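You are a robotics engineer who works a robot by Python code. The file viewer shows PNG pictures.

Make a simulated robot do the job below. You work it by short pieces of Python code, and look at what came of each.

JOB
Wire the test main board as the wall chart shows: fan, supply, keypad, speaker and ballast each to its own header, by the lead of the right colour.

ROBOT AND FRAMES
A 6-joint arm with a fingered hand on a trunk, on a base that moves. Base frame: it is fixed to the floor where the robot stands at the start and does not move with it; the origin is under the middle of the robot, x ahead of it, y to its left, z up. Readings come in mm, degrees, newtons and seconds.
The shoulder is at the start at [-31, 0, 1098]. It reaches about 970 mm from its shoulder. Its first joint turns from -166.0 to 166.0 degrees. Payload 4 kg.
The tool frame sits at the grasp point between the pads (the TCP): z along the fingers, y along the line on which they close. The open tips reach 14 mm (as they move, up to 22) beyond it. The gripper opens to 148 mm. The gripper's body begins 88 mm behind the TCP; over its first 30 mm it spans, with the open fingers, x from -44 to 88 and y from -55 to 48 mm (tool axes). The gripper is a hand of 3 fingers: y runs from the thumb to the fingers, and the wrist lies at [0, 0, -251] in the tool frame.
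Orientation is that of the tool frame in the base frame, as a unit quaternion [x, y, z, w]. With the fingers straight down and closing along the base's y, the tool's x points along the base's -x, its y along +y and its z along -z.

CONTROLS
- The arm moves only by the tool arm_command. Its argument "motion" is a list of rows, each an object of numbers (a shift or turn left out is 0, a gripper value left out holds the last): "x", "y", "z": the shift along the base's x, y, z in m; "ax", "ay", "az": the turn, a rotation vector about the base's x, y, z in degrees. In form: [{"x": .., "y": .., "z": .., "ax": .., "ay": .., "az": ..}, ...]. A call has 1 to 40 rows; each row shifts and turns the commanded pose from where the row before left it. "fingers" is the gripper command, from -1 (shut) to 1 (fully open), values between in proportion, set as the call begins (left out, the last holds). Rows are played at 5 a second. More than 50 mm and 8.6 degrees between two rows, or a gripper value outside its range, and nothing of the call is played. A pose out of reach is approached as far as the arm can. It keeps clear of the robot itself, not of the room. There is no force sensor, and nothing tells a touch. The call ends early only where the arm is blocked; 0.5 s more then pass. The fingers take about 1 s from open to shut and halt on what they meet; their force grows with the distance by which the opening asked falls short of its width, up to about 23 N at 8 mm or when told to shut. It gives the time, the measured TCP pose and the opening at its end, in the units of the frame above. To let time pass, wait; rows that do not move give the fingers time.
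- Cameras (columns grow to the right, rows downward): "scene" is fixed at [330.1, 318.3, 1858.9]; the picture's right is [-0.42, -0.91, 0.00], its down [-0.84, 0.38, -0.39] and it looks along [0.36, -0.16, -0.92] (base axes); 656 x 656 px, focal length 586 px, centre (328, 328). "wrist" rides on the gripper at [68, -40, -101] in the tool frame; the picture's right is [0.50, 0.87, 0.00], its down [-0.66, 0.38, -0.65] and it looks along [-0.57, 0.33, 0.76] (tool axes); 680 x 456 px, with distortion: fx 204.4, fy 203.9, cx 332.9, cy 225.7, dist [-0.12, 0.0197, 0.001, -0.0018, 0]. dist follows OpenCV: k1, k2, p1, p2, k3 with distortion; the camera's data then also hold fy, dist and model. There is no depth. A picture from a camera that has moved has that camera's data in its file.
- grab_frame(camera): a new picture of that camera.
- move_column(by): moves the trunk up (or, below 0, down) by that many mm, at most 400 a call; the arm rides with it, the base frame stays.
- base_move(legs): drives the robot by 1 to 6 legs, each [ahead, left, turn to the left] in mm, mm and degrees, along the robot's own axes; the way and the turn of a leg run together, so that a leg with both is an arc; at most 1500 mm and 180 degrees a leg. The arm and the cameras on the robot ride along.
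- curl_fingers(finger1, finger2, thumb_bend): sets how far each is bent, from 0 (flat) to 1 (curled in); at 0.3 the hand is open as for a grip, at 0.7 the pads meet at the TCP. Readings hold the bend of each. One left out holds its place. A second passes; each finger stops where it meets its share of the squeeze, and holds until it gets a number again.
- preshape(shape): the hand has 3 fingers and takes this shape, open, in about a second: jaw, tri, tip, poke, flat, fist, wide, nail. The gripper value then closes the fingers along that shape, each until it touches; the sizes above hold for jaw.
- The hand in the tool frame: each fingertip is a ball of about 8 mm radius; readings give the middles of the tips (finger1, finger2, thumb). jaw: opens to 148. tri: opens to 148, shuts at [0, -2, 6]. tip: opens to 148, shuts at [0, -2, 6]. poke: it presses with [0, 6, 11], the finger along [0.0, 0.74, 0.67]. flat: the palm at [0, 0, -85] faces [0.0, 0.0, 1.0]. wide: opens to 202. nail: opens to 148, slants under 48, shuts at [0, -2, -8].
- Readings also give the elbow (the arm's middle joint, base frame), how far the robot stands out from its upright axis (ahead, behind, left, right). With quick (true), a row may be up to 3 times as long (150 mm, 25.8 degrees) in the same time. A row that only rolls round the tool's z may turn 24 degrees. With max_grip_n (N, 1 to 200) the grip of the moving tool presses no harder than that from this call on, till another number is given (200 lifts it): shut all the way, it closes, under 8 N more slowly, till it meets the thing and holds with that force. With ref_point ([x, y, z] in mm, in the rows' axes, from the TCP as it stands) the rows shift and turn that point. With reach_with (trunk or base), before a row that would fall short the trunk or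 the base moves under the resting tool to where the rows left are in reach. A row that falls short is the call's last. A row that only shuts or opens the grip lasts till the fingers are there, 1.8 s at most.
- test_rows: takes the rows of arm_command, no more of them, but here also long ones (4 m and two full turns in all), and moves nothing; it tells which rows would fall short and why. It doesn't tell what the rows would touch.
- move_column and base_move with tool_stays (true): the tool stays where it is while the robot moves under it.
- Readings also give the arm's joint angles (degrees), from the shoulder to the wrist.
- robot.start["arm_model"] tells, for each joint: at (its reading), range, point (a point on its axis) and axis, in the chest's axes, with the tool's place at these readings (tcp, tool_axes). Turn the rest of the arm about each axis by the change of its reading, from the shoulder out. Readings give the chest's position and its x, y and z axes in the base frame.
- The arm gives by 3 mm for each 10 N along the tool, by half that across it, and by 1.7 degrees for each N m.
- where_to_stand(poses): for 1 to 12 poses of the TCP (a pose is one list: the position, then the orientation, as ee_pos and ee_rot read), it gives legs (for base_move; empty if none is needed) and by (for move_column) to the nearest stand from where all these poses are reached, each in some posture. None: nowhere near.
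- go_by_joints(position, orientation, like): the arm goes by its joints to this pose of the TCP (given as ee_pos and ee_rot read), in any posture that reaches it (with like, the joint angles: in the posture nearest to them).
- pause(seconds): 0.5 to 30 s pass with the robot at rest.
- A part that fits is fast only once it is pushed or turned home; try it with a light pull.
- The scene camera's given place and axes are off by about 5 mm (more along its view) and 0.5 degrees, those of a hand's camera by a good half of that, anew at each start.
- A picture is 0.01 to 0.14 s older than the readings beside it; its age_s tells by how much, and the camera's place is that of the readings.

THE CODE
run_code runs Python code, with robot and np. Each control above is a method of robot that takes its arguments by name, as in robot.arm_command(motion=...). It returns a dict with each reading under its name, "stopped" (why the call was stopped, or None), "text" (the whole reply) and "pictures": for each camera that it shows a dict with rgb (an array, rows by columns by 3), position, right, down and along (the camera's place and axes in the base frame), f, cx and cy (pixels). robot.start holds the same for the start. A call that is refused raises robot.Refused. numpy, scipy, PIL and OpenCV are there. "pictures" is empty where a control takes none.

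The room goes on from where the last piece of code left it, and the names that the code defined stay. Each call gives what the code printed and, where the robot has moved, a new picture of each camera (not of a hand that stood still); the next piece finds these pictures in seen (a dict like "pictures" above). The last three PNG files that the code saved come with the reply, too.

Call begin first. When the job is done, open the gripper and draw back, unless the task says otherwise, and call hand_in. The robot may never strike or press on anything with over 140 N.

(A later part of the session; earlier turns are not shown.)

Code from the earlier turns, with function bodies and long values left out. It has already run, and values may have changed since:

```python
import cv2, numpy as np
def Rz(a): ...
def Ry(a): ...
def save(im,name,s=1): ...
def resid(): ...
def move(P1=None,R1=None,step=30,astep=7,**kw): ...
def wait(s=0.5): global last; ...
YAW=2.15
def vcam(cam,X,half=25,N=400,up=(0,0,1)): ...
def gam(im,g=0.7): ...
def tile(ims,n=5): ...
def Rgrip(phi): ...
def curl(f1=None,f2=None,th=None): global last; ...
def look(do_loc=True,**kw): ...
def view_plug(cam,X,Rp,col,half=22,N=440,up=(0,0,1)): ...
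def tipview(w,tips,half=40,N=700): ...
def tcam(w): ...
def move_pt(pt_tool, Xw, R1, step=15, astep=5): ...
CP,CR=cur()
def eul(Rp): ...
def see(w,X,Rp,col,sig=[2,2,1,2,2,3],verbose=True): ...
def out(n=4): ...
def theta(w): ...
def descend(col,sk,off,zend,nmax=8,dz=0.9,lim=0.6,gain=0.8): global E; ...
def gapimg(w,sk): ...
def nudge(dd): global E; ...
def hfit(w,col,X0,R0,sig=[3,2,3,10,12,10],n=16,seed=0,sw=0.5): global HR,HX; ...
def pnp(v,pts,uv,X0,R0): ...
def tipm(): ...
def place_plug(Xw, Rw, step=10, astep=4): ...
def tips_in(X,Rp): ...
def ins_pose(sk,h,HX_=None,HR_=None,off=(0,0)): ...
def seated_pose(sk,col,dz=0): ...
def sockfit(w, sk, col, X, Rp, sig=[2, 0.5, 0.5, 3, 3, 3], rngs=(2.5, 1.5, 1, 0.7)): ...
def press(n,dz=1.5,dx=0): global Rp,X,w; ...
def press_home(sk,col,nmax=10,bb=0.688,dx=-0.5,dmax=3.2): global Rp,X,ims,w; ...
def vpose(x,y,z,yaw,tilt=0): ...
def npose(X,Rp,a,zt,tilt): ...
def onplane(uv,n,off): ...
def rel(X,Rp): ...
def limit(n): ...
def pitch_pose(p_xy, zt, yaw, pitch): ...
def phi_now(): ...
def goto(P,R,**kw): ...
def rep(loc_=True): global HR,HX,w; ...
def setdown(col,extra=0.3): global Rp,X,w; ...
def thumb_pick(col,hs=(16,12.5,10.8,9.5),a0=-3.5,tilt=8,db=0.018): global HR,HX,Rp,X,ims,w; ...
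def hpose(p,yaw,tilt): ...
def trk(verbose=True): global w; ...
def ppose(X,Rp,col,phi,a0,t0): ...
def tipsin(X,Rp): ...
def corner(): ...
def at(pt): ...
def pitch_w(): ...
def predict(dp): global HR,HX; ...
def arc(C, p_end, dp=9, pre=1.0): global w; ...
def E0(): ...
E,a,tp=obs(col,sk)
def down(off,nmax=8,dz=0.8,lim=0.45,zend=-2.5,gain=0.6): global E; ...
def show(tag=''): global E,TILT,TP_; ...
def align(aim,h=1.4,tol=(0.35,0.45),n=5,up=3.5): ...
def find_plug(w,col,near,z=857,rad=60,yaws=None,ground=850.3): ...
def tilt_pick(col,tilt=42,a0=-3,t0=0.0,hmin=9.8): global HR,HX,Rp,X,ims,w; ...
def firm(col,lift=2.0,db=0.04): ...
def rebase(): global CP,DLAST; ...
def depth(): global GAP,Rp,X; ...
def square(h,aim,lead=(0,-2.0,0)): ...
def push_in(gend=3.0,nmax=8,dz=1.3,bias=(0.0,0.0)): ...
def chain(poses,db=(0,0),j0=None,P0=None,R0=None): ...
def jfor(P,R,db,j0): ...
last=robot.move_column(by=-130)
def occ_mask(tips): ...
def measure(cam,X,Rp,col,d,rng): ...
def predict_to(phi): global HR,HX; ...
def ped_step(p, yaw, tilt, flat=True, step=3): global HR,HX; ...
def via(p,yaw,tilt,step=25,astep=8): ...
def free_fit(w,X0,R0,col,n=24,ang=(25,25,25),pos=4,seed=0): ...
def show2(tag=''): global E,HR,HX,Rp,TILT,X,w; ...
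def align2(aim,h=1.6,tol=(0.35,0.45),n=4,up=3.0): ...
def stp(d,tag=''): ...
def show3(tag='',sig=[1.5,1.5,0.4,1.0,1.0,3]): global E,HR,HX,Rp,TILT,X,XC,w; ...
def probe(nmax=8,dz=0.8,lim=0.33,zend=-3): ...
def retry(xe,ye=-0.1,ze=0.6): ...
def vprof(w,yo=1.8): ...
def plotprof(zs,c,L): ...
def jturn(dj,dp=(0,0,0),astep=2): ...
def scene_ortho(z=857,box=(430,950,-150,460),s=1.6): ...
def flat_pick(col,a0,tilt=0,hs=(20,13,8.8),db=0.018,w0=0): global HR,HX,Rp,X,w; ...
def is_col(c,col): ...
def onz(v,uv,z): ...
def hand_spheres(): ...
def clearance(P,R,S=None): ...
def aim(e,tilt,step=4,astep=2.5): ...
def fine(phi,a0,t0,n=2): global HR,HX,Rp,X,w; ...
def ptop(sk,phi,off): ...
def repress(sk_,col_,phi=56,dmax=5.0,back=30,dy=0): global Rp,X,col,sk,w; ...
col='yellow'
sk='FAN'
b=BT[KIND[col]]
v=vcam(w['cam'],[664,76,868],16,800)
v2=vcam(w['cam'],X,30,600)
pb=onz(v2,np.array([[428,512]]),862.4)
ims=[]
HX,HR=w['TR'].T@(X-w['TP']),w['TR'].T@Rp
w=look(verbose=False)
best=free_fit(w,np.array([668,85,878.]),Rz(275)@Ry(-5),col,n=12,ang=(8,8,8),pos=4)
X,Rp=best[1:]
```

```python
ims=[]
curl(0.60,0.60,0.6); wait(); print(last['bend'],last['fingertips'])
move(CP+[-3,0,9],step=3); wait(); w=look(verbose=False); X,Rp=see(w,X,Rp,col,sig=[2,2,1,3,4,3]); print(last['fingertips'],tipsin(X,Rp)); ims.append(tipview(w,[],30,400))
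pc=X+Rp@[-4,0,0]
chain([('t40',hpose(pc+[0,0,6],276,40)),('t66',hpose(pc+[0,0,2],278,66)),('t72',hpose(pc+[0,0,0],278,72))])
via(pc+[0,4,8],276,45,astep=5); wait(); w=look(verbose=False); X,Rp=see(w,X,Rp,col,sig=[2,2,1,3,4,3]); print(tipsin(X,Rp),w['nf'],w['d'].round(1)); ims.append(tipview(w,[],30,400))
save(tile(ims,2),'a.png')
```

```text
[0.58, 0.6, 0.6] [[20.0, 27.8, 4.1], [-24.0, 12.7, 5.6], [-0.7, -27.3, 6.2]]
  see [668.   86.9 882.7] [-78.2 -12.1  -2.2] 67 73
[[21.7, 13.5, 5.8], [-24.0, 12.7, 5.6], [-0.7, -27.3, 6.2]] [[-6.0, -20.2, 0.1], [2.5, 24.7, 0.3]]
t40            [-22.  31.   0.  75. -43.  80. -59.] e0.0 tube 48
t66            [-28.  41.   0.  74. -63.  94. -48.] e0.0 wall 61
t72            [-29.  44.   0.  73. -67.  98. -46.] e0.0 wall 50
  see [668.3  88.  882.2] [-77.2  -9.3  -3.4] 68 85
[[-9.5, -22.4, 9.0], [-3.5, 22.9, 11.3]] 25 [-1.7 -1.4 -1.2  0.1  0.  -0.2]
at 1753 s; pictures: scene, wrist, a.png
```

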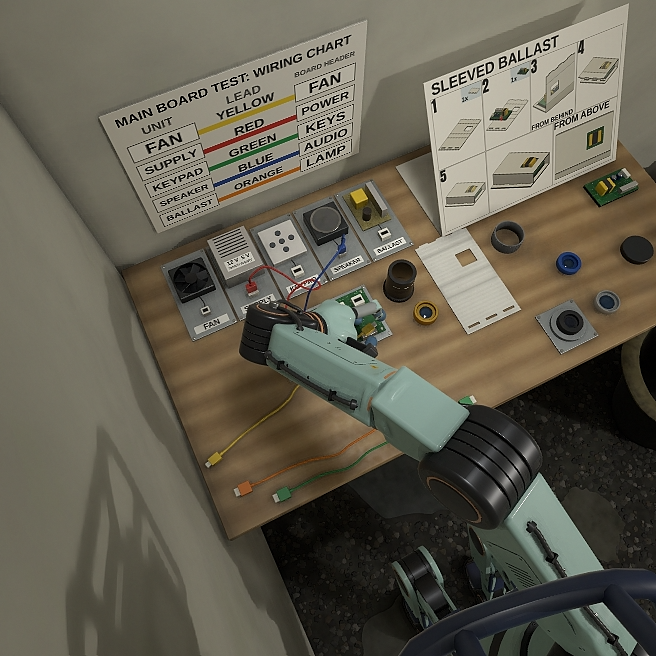

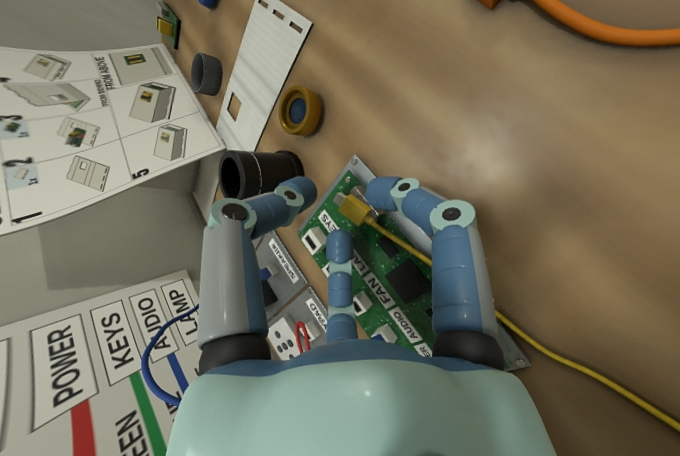

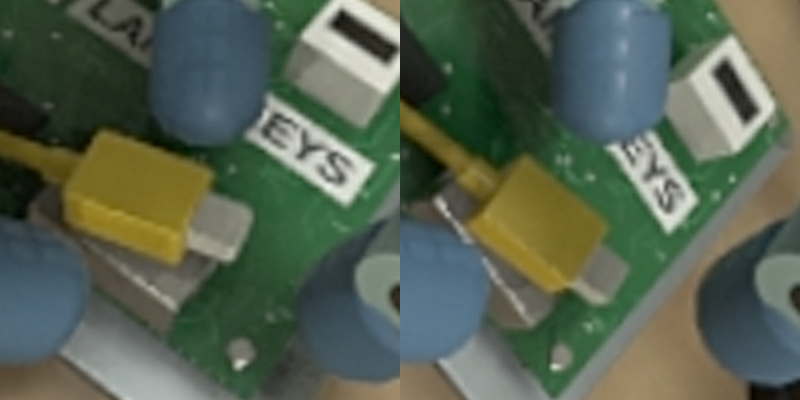

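```python
ims=[]
curl(b-0.028,b-0.028,0.6); wait()
pc=X+Rp@[-4.5,0,0]
via(pc+[0,0,5],282,62,astep=4,step=4); wait(); w=look(verbose=False); X,Rp=see(w,X,Rp,col,sig=[2,2,1,3,4,3]); print(tipsin(X,Rp),w['nf'],w['d'].round(1)); ims.append(tipview(w,[],30,400))
fine(58,-4.5,0.0); ims.append(tipview(w,[],30,400)); print(phi_now(),last['fingertips'],resid().round(1))
save(tile(ims,2),'a.png'); save(view_plug(w['cam'],X,Rp,col,30,440),'b.png')
```

```text
see [668.4  88.2 882.1] [-77.5 -10.5  -2.8] 67 90
[[-3.4, -19.8, 3.5], [-2.6, 19.3, 6.1]] 11 [-1.4 -1.8 -1.4  0.2  0.1 -0.2]
  see [668.3  88.4 881.6] [-77.   -9.8  -3.7] 82 95
[[-5.1, -21.0, -0.2], [-4.4, 18.2, 1.2]]
  see [668.1  88.5 881.9] [-76.8  -9.5   1.8] 76 83
[[-5.0, -18.7, 1.4], [-4.6, 20.4, -1.5]]
58.286368274504646 [[19.8, 12.0, 6.0], [-19.4, 11.1, 5.8], [-0.7, -27.3, 6.2]] [-2.9 -0.8 -0.6  0.1 -0.  -0.3]
at 1759 s; pictures: scene, wrist, a.png, b.png
```

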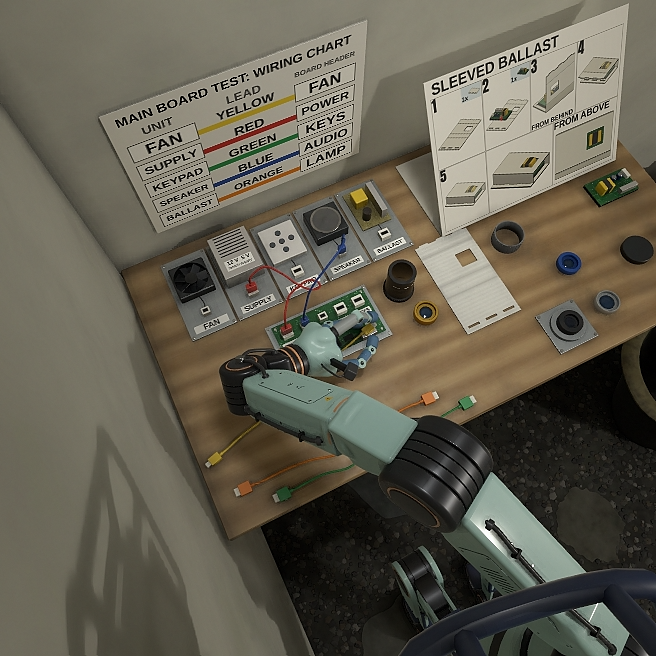

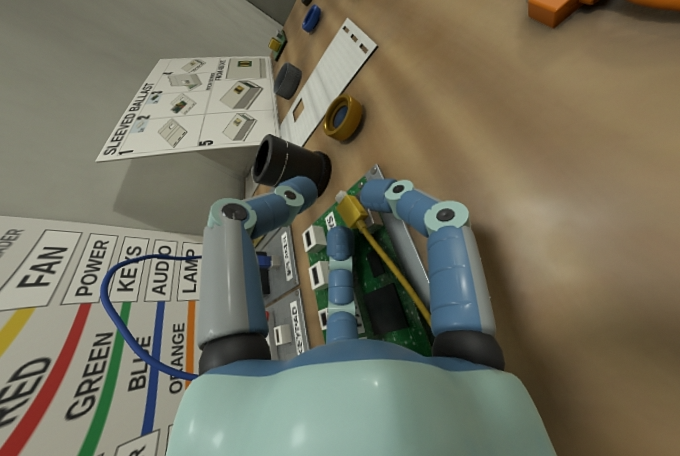

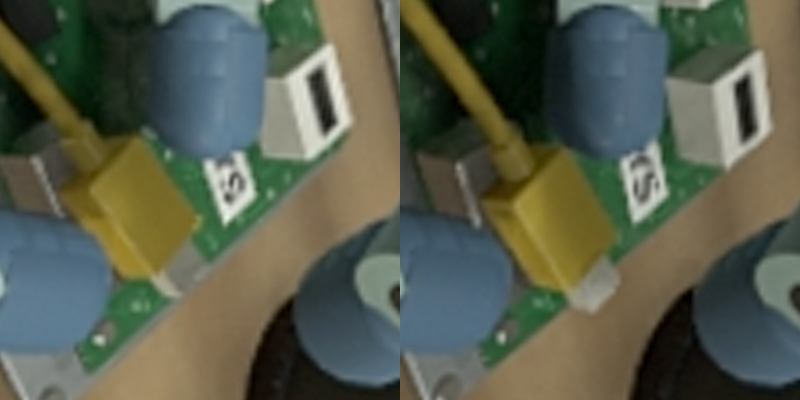

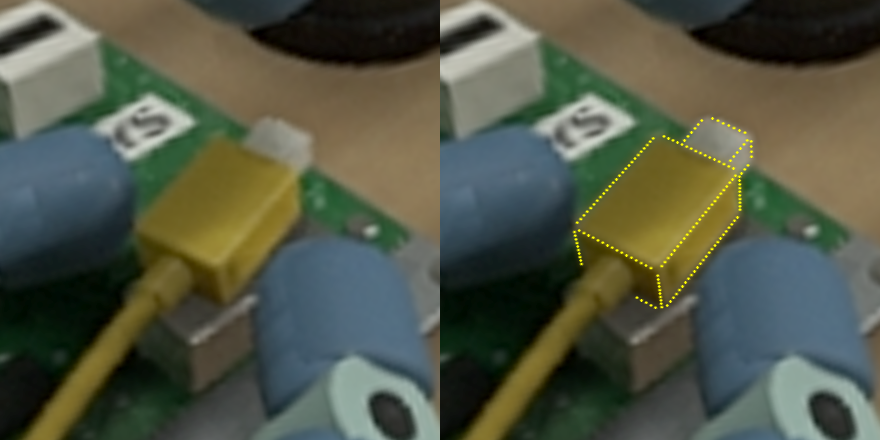

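```python
ims=[]
def place(Xp,Rq,phi,a0,t0):
    R1=Rq@Rgrip(phi).T@w['TR'].T@CR; pt=tipm(); move_pt(pt,CP+CR@pt+(Xp+Rq@[a0,0,t0]-at(pt)),R1,step=2,astep=2); wait()
curl(b-0.008,b-0.008,0.6); wait(); w=look(verbose=False); X,Rp=see(w,X,Rp,col,sig=[2,2,1,3,3,3]); print(tipsin(X,Rp),last['fingertips'][:2])
for i in range(2):
    e=eul(Rp); place(X,Rz(e[0])@Ry(e[1]),58,-5.2,-1.6); w=look(verbose=False); X,Rp=see(w,X,Rp,col,sig=[2,2,1,3,3,3]); tp=np.array(tipsin(X,Rp)); print(tp.tolist(),last['fingertips'][:2],resid().round(1))
    if np.abs(tp.mean(0)-[-5.2,0,-1.6]).max()<0.8: break
HX,HR=w['TR'].T@(X-w['TP']),w['TR'].T@Rp
save(view_plug(w['cam'],X,Rp,col,30,440),'b.png')
```

```text
see [668.2  88.3 881.8] [-76.7  -9.6  -0.7] 58 72
[[-4.2, -16.8, 2.6], [-4.1, 17.7, 1.3]] [[17.6, 9.9, 5.9], [-16.9, 9.5, 5.6]]
  see [668.4  88.5 881.3] [-77.2  -9.4  -3.1] 87 100
[[-4.7, -17.2, -3.4], [-5.0, 17.2, -1.0]] [[17.6, 9.9, 5.9], [-16.9, 9.5, 5.6]] [-3.6 -1.1 -0.8  0.1  0.1 -0.4]
at 1761 s; pictures: scene, wrist, b.png
```

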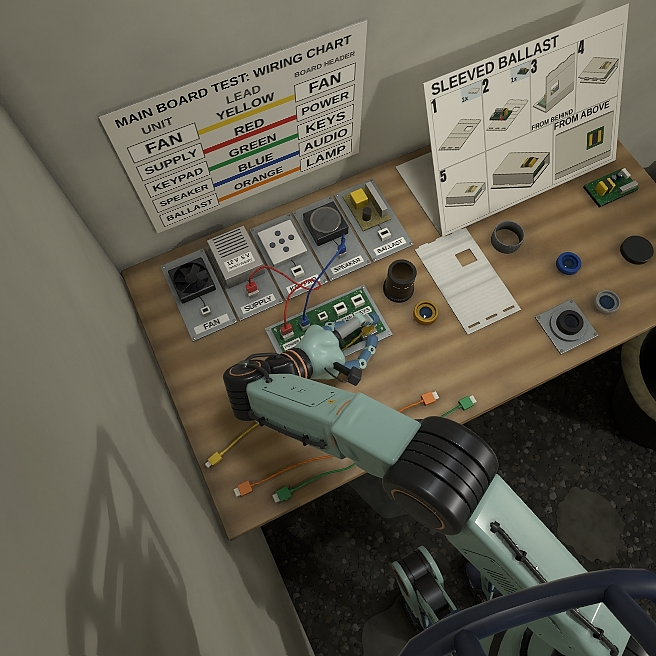

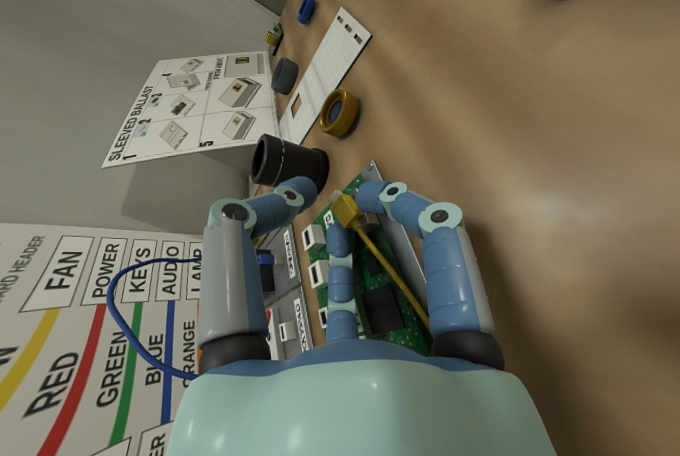

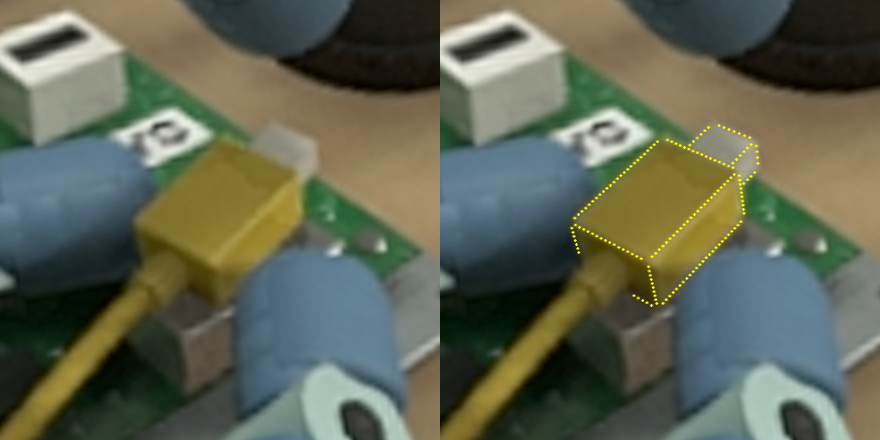

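```python
ims=[]
curl(b+0.028,b+0.028,0.6); wait(); HX=HX+[0,-1.2,0]; trk(); print(last['bend'],last['fingertips'][:2])
move(CP+[0,0,12],step=4); wait(); trk()
save(tile(ims,2),'a.png'); save(view_plug(tcam(w),HX,HR,col,30,440,(0,0,-1)),'b.png')
```

```text
X [ 0.3  3.1 11.3] phi 56.4 w [-1.    0.02 -0.03] inl 78 / 84 tips [[-4.9, -12.4, -0.5], [-4.8, 12.2, 0.0]]
[0.66, 0.67, 0.6] [[12.9, 6.1, 8.0], [-11.7, 6.0, 6.9]]
off by [-3.4 -2.2 -0.4  0.1  0.1 -0.4]
  X [ 0.   3.9 11.5] phi 56.8 w [-1.   -0.   -0.03] inl 82 / 87 tips [[-3.7, -12.1, 0.1], [-4.7, 11.8, 0.5]]
at 1765 s; pictures: scene, wrist, a.png, b.png
```

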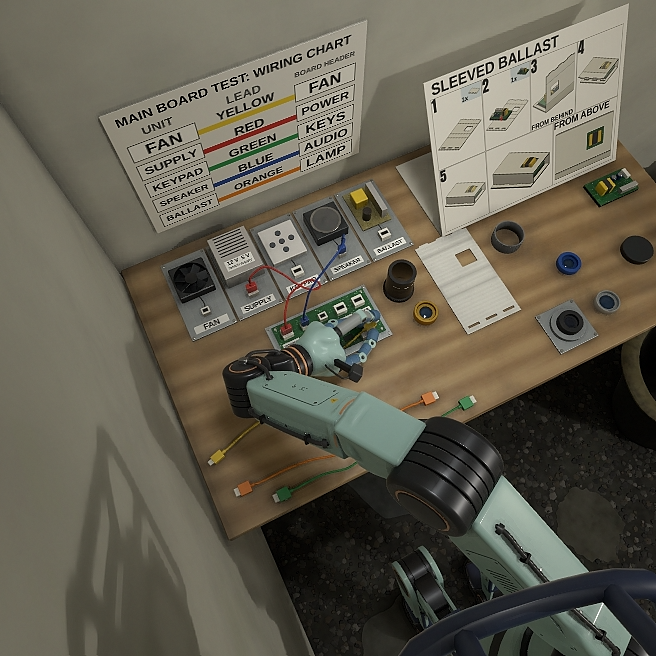

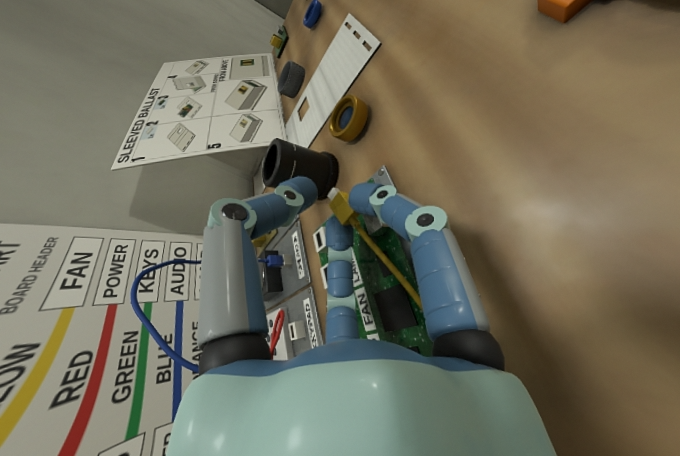

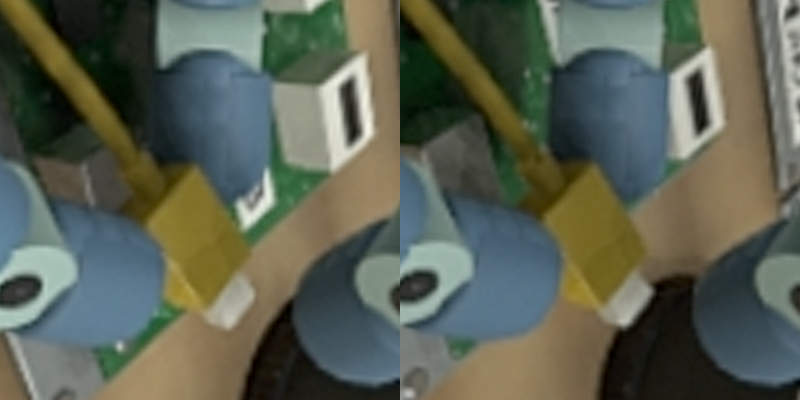

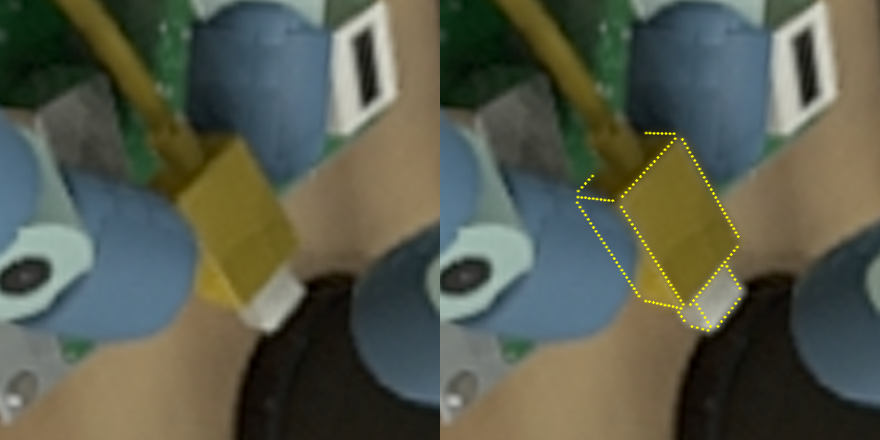

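```python
ims=[];raws=[]
W=[((662,100,935),278,45),((660,110,950),262,15),((660,120,950),235,-10),((665,130,945),205,-25),((680,140,935),185,-33)]
chain([(str(i),hpose(*p)) for i,p in enumerate(W)]+[('ins',ins_pose(sk,8)),('in',ins_pose(sk,-4))])
for p in W[:3]: via(*p)
wait(); trk()
```

```text
0              [-26.  30.   0.  73. -47.  87. -60.] e0.0 tube 79
1              [-15.  25.   0.  67. -17.  83. -64.] e0.0 tube 83
2              [ -6.  16.   0.  81.   7.  64. -52.] e0.0 tube 92
3              [ -7.   7.   0. 100.  10.  38. -24.] e0.0 tube 90
4              [-14.   7.   0. 106. -18.  24.  23.] e0.0 tube 91
ins            [-13.  15.   0.  98. -18.  23.  25.] e0.0 tube 78
in             [-13.  16.   0.  98. -20.  22.  26.] e0.0 tube 74
  X [ 0.2  3.7 11.2] phi 54.9 w [-1.   -0.06 -0.07] inl 70 / 84 tips [[-4.5, -12.2, 0.3], [-4.6, 12.0, -0.6]]
at 1770 s; pictures: scene, wrist
```

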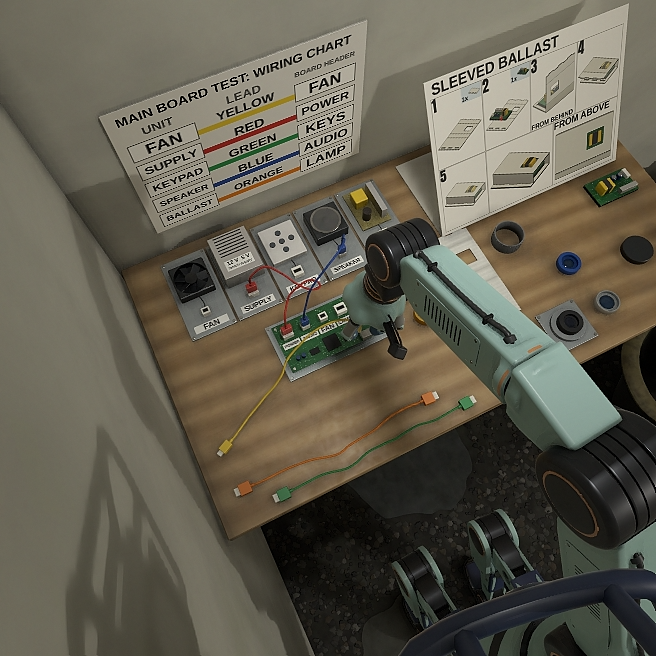

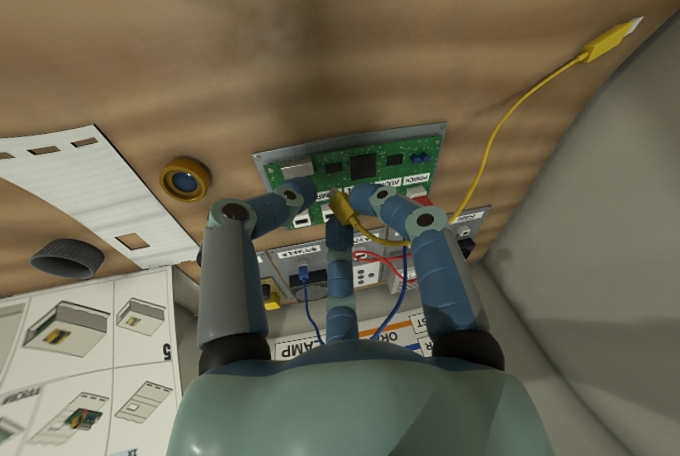

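```python
for p in W[3:]: via(*p)
wait(); trk()
goto(*ins_pose(sk,22,off=(-18,-3)),step=12); wait(); show3('pre')
aim((0,0,10),(0,0,0)); show3('over')
out(2)
```

```text
off by [-4.2 -2.3 -2.3  0.5  0.  -0.1]
  X [-0.   3.4 11.4] phi 58.0 w [-1.   -0.   -0.05] inl 55 / 70 tips [[-5.0, -12.3, -0.9], [-4.6, 11.9, -0.2]]
off by [-3.1 -2.2 -4.2  0.2 -0.2 -0.2]
pre E [-18.58  -1.93  20.79] ifrim [  5.02 -15.89] tilt [ 0.8 -0.2  0. ] tips [[-5.0, -12.5, -0.8], [-4.9, 11.8, -0.1]] inl 75 elev 37 d [-3.2 -1.1 -3.9]
over E [ 0.06  0.02 10.7 ] ifrim [12.17 -7.26] tilt [0.4 0.3 0. ] tips [[-5.2, -12.5, -0.7], [-5.1, 11.7, 0.0]] inl 79 elev 37 d [-3.1 -1.2 -3. ]
Traceback (most recent call last):
  File "code299", line 5, in <module>
    out(2)
    ~~~^^^
  File "code73", line 4, in out
    def out(n=4): save(np.vstack([np.vstack([tile(raws[i:i+n],n),tile(ims[i:i+n],n)]) for i in range(0,len(ims),n)]),'a.png')
                                             ~~~~^^^^^^^^^^^^^^^
  File "code20", line 94, in tile
    return np.vstack([np.hstack(ims[i:i+n]) for i in range(0,len(ims),n)])
           ~~~~~~~~~^^^^^^^^^^^^^^^^^^^^^^^^^^^^^^^^^^^^^^^^^^^^^^^^^^^^^^
ValueError: need at least one array to concatenate
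at 1777 s; pictures: scene, wrist
```

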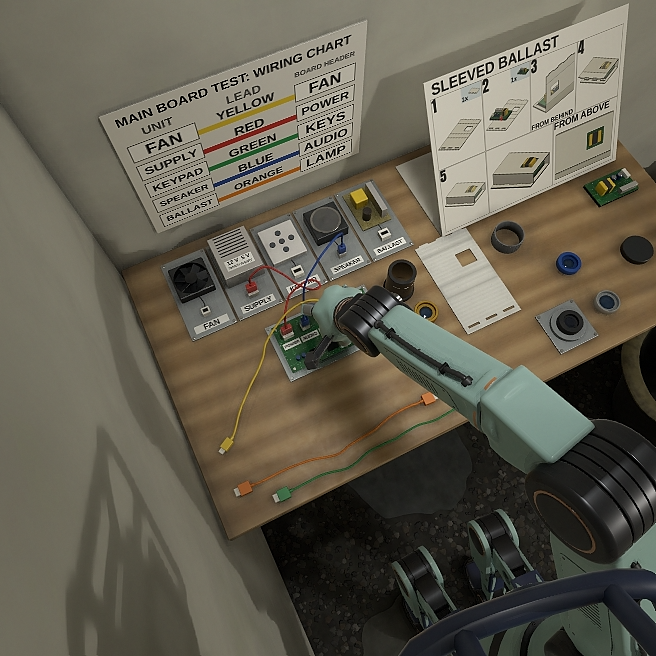

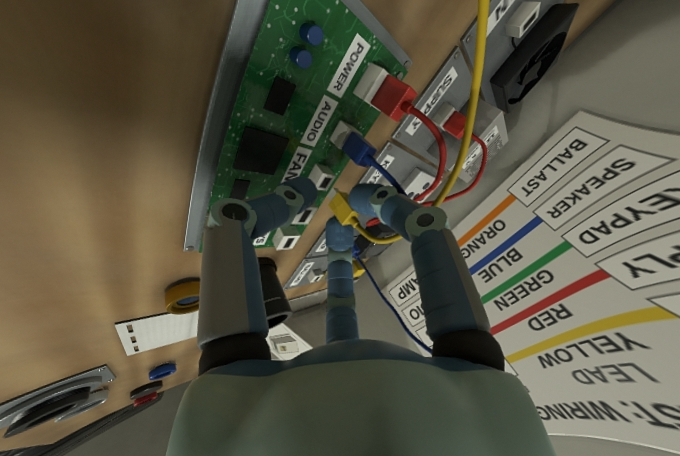

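```python
ims=[];raws=[]
aim((-0.3,0.1,4.5),(0,2,0)); show3('h4')
aim((-0.3,0.1,1.6),(0,3,0),step=2); show3('h1.6')
out(2)
```

```text
h4 E [1.07 1.22 4.1 ] ifrim [ 5.44 -1.51] tilt [-0.1  1.7 -0. ] tips [[-5.2, -12.5, -0.6], [-5.0, 11.7, 0.1]] inl 70 elev 39 d [-2.   0.  -3.4]
h1.6 E [-1.21 -0.89  2.3 ] ifrim [ 1.13 -2.37] tilt [-0.2  3.  -0.2] tips [[-5.4, -12.6, -0.5], [-5.1, 11.7, 0.1]] inl 70 elev 40 d [-2.9 -0.9 -2.6]
at 1780 s; pictures: scene, wrist, a.png
```

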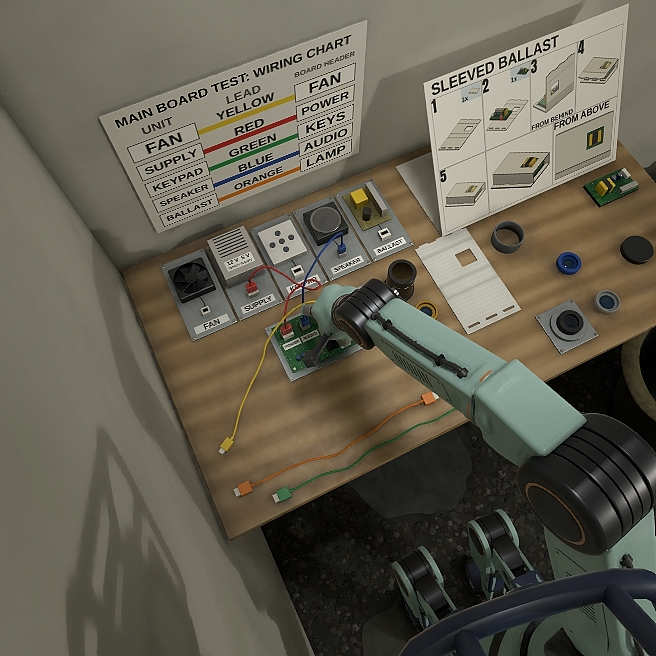

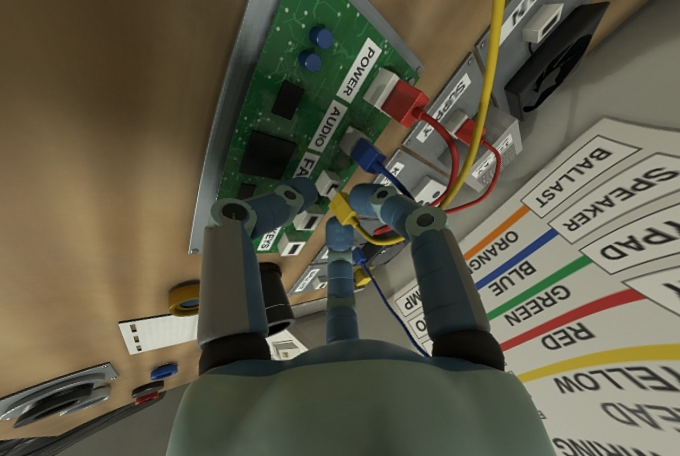

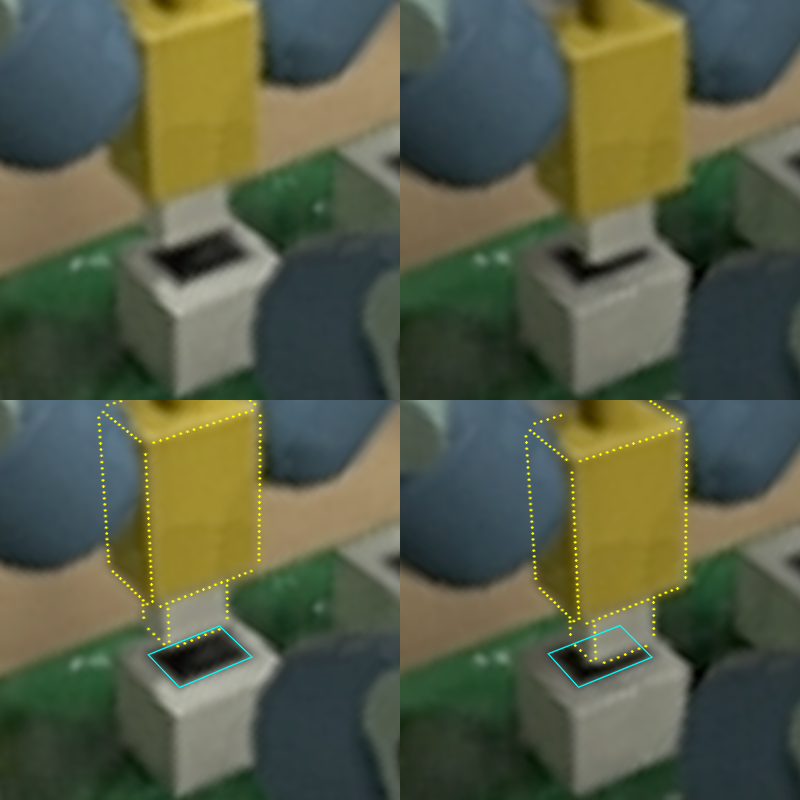

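```python
ims=[];raws=[]
def creep(tx,ty,dz,g=0.7):
    move(CP+Rz(YAW)@[g*(tx-E[0]),g*(ty-E[1]),dz]); wait(); show3('creep')
creep(-0.3,0.1,-0.8)
if abs(E[0]+0.3)>0.4 or abs(E[1]-0.1)>0.5: creep(-0.3,0.1,-0.4)
out(2)
```

```text
off by [-3.2 -1.  -2.6  0.7 -0.1  0. ]
creep E [-0.44  0.45  1.33] ifrim [ 0.91 -0.41] tilt [-0.3  2.8 -0.4] tips [[-5.4, -12.6, -0.4], [-5.1, 11.6, 0.1]] inl 62 elev 40 d [-2.9 -0.2 -2.7]
at 1781 s; pictures: scene, wrist, a.png
```

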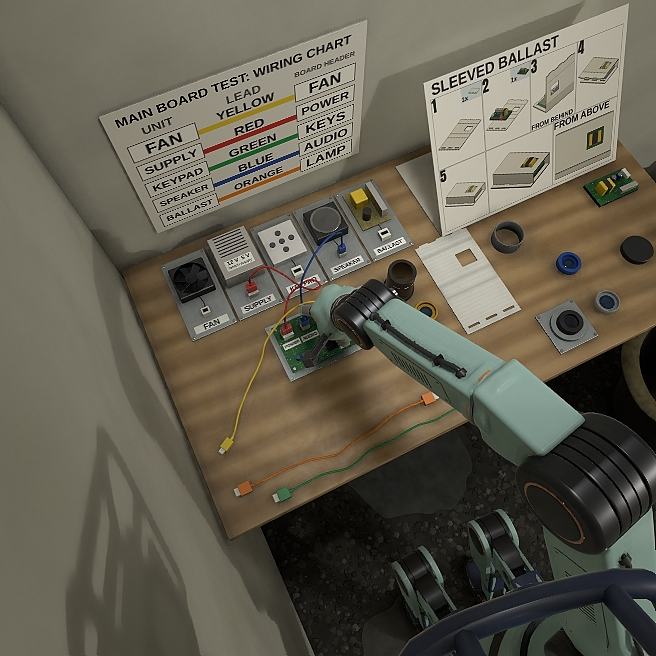

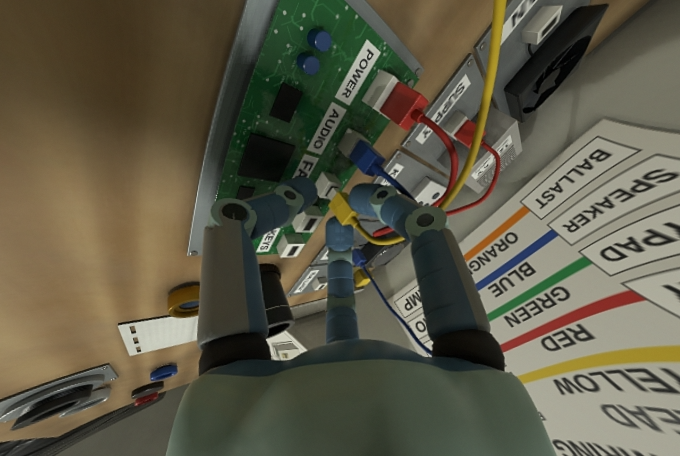

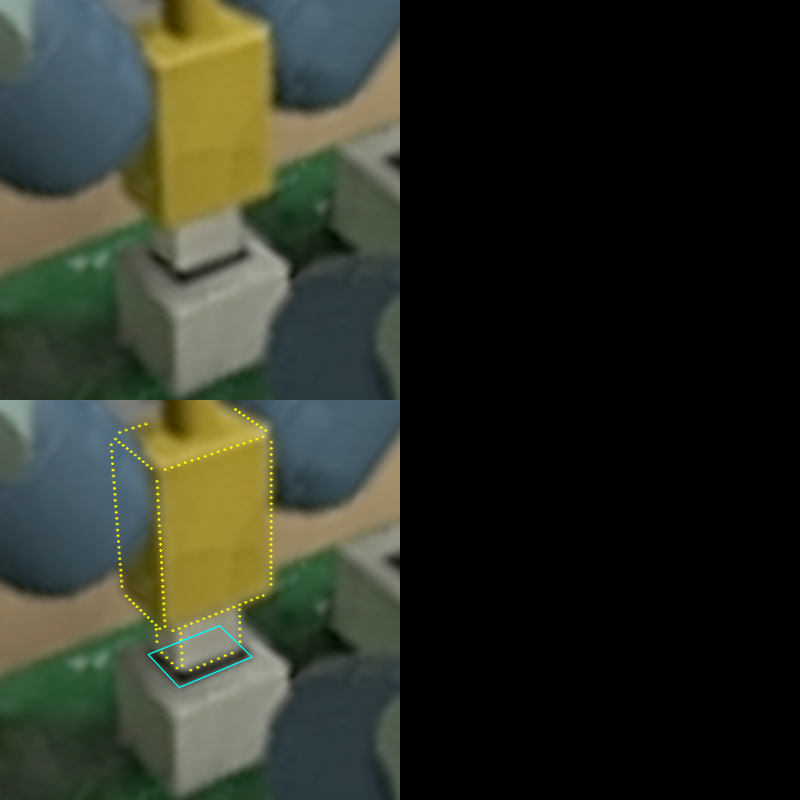

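```python
ims=[];raws=[]
for i in range(3):
    move(CP+[0,-0.1,-0.9]); wait(); show3('down')
out(3)
```

```text
down E [-0.41  0.42  1.31] ifrim [ 0.93 -0.42] tilt [-0.3  2.8 -0.6] tips [[-5.4, -12.6, -0.4], [-5.1, 11.6, 0.1]] inl 61 elev 40 d [-2.9 -0.1 -1.8]
down E [-0.03  0.5   0.68] ifrim [0.66 0.07] tilt [-0.   1.9 -0.8] tips [[-5.1, -12.6, -0.3], [-4.9, 11.6, 0.1]] inl 60 elev 40 d [-2.9 -0.  -1.8]
down E [0.07 0.51 0.21] ifrim [0.28 0.38] tilt [ 0.2  1.6 -0.9] tips [[-5.3, -12.2, -1.5], [-4.8, 11.6, 0.1]] inl 57 elev 40 d [-3.   0.1 -1.5]
at 1784 s; pictures: scene, wrist, a.png
```

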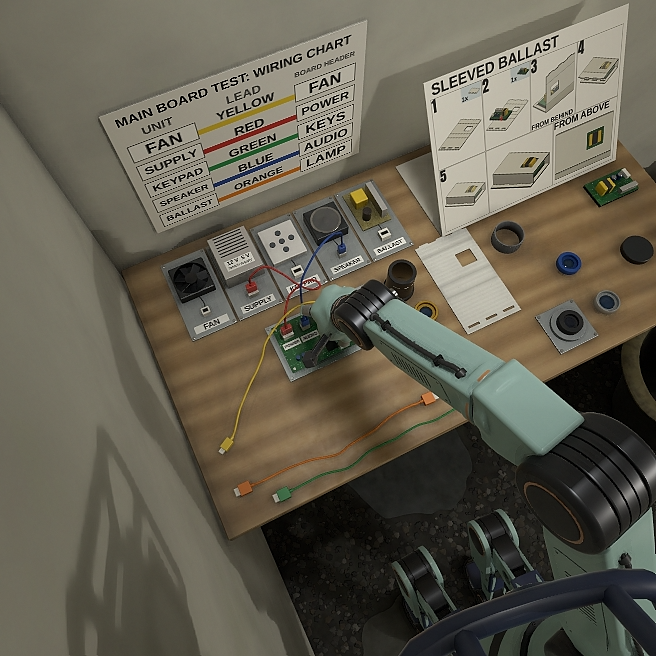

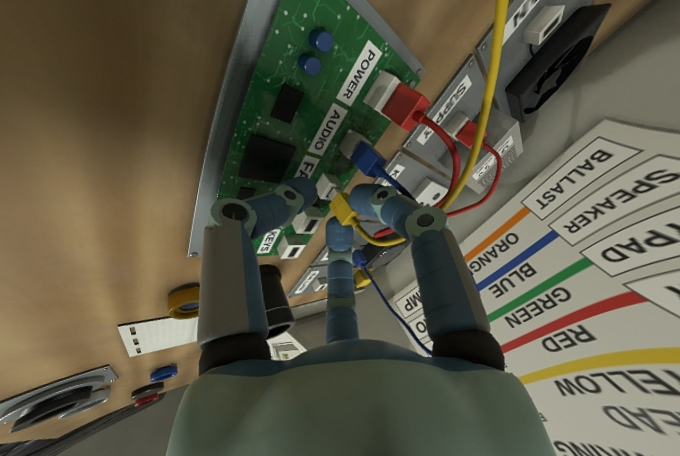

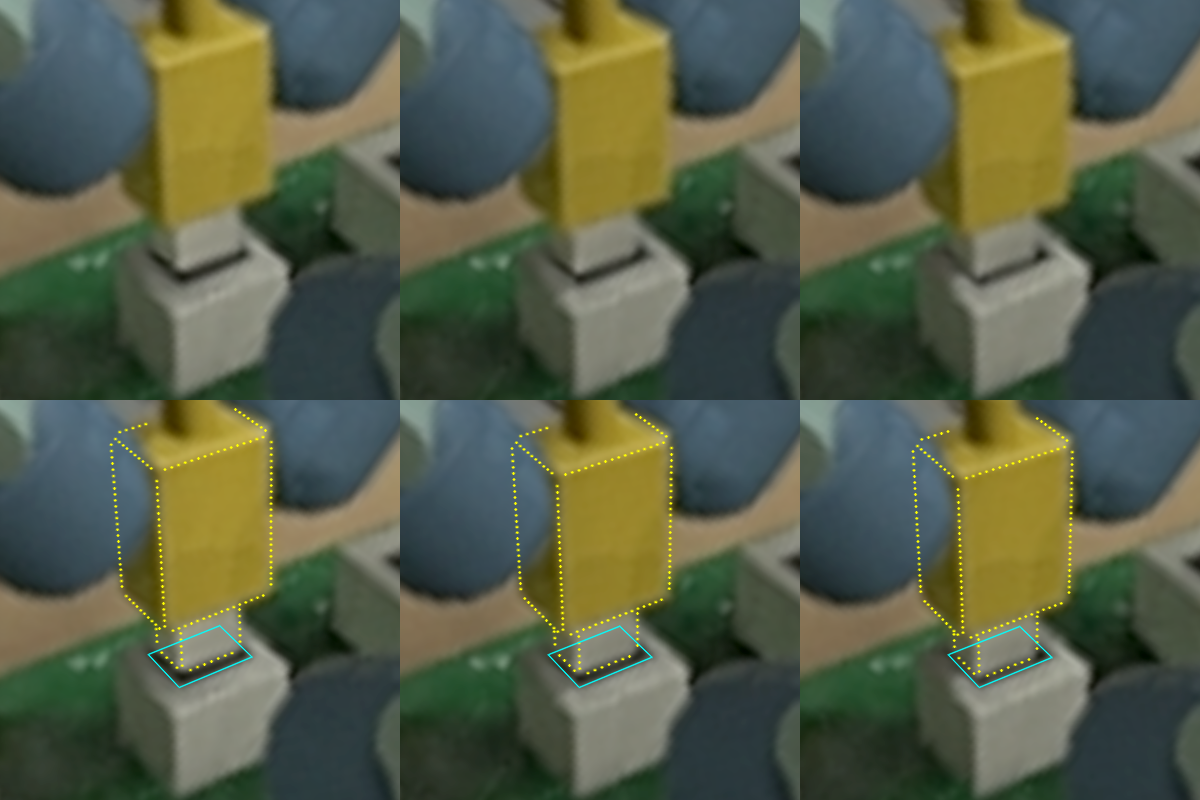

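```python
ims=[];raws=[]
move(CP+[-0.3,-0.6,-0.6]); wait(); show3('down')
move(CP+[0,0,-0.9]); wait(); show3('down')
out(2)
```

```text
down E [ 0.11  0.45 -0.1 ] ifrim [0.   0.52] tilt [ 0.1  1.4 -0.9] tips [[-5.1, -12.2, -1.5], [-4.6, 11.6, 0.1]] inl 61 elev 39 d [-2.7  0.6 -1.4]
down E [-0.19  0.22 -0.7 ] ifrim [-0.92  0.67] tilt [ 1.   0.9 -1.3] tips [[-4.5, -12.0, -1.3], [-4.0, 12.8, -0.8]] inl 58 elev 39 d [-3.3 -0.2 -1.5]
at 1786 s; pictures: scene, wrist, a.png
```

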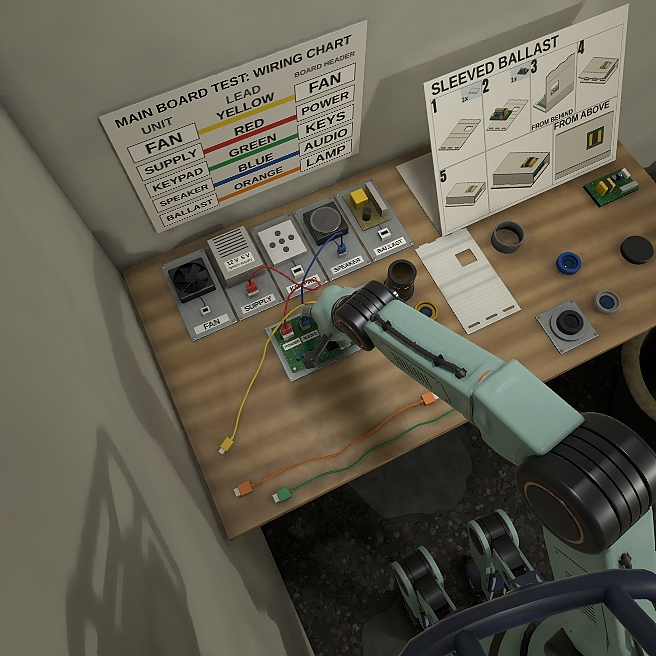

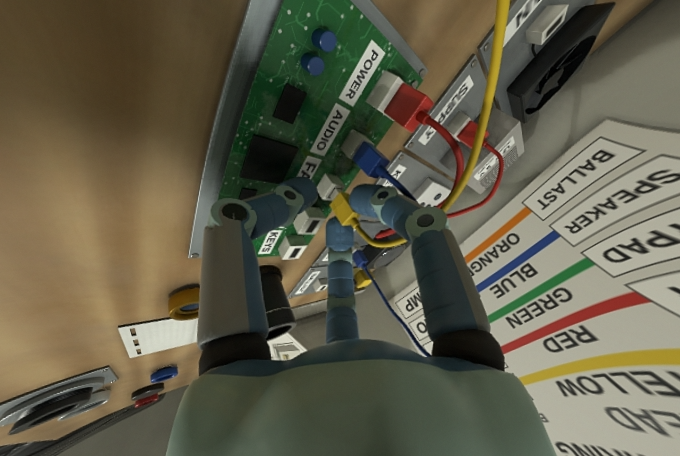

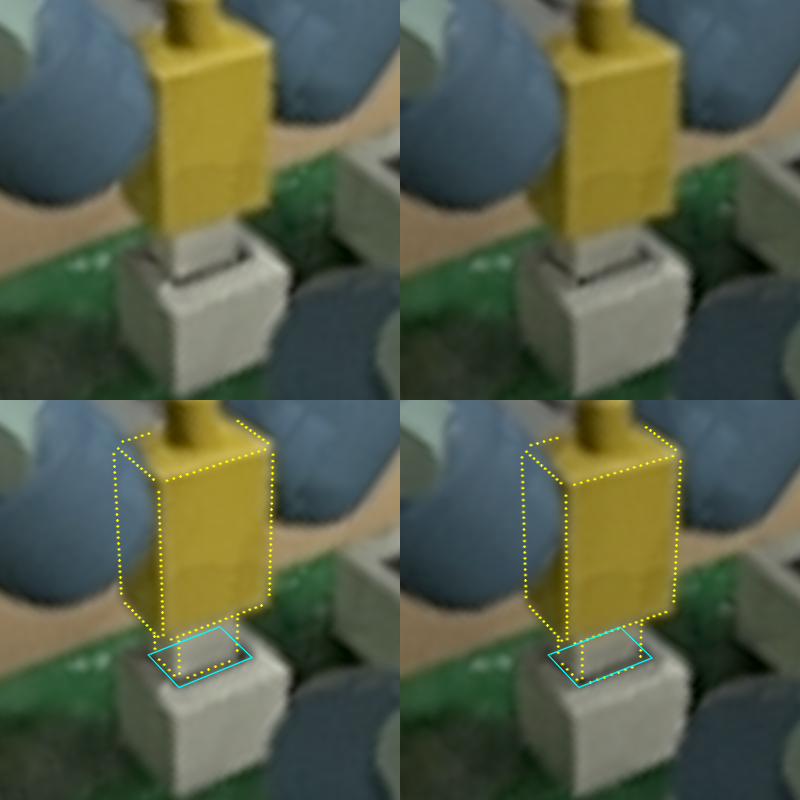

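```python
def pushes(n=4,gend=1.0,dz=1.2,tlim=4.0):
    global ims,raws
    ims=[];raws=[]
    for i in range(n):
        move(CP+[np.clip(-0.15*TILT[1],-0.6,0.6),np.clip(0.15*TILT[0],-0.6,0.6),-dz]); wait(); show3('push'); g,a=depth()
        tp=np.array(tipsin(at(HX),w['TR']@HR))
        if g<gend or np.abs(tp[:,2]).max()>tlim or np.abs(TILT).max()>9: break
    out(min(4,len(ims)))
pushes(4)
```

```text
push E [-0.12  0.2  -0.68] ifrim [-0.84  0.65] tilt [ 1.   0.8 -1.4] tips [[-4.1, -12.1, -1.2], [-4.4, 12.9, -0.3]] inl 55 elev 39 d [-3.2 -0.2 -0.7]
   gap 6.81 tilt [ 0.9  1.  -1.7] tips [[-4.3, -12.3, -0.9], [-4.6, 12.7, -0.1]] inl 54
off by [-3.6 -2.   1.   0.7 -0.2 -0.1]
push E [-0.6   0.08 -0.88] ifrim [-1.53  0.65] tilt [ 2.5  0.4 -1.7] tips [[-4.4, -11.6, -1.6], [-4.3, 12.9, -0.3]] inl 56 elev 39 d [-3.8 -1.1 -0.3]
   gap 6.37 tilt [ 3.2  0.4 -2. ] tips [[-4.7, -12.0, -1.0], [-4.8, 12.5, 0.2]] inl 60
push E [-0.37 -0.05 -1.58] ifrim [-2.05  1.  ] tilt [ 1.2  0.8 -1.6] tips [[-3.8, -10.9, -1.8], [-3.5, 12.6, -0.1]] inl 55 elev 39 d [-3.4 -0.8 -0.3]
   gap 5.72 tilt [ 2.1  1.3 -1.3] tips [[-4.1, -11.3, -1.3], [-4.1, 12.2, 0.4]] inl 56
push E [-0.38 -0.09 -2.07] ifrim [-2.59  1.3 ] tilt [ 0.5  1.3 -1.2] tips [[-3.8, -10.9, -1.8], [-4.0, 12.5, -1.6]] inl 62 elev 38 d [-3.3 -0.7  0.2]
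   gap 5.25 tilt [ 1.5  1.8 -0.3] tips [[-4.0, -11.3, -1.4], [-4.6, 12.2, -0.8]] inl 61
at 1790 s; pictures: scene, wrist, a.png
```

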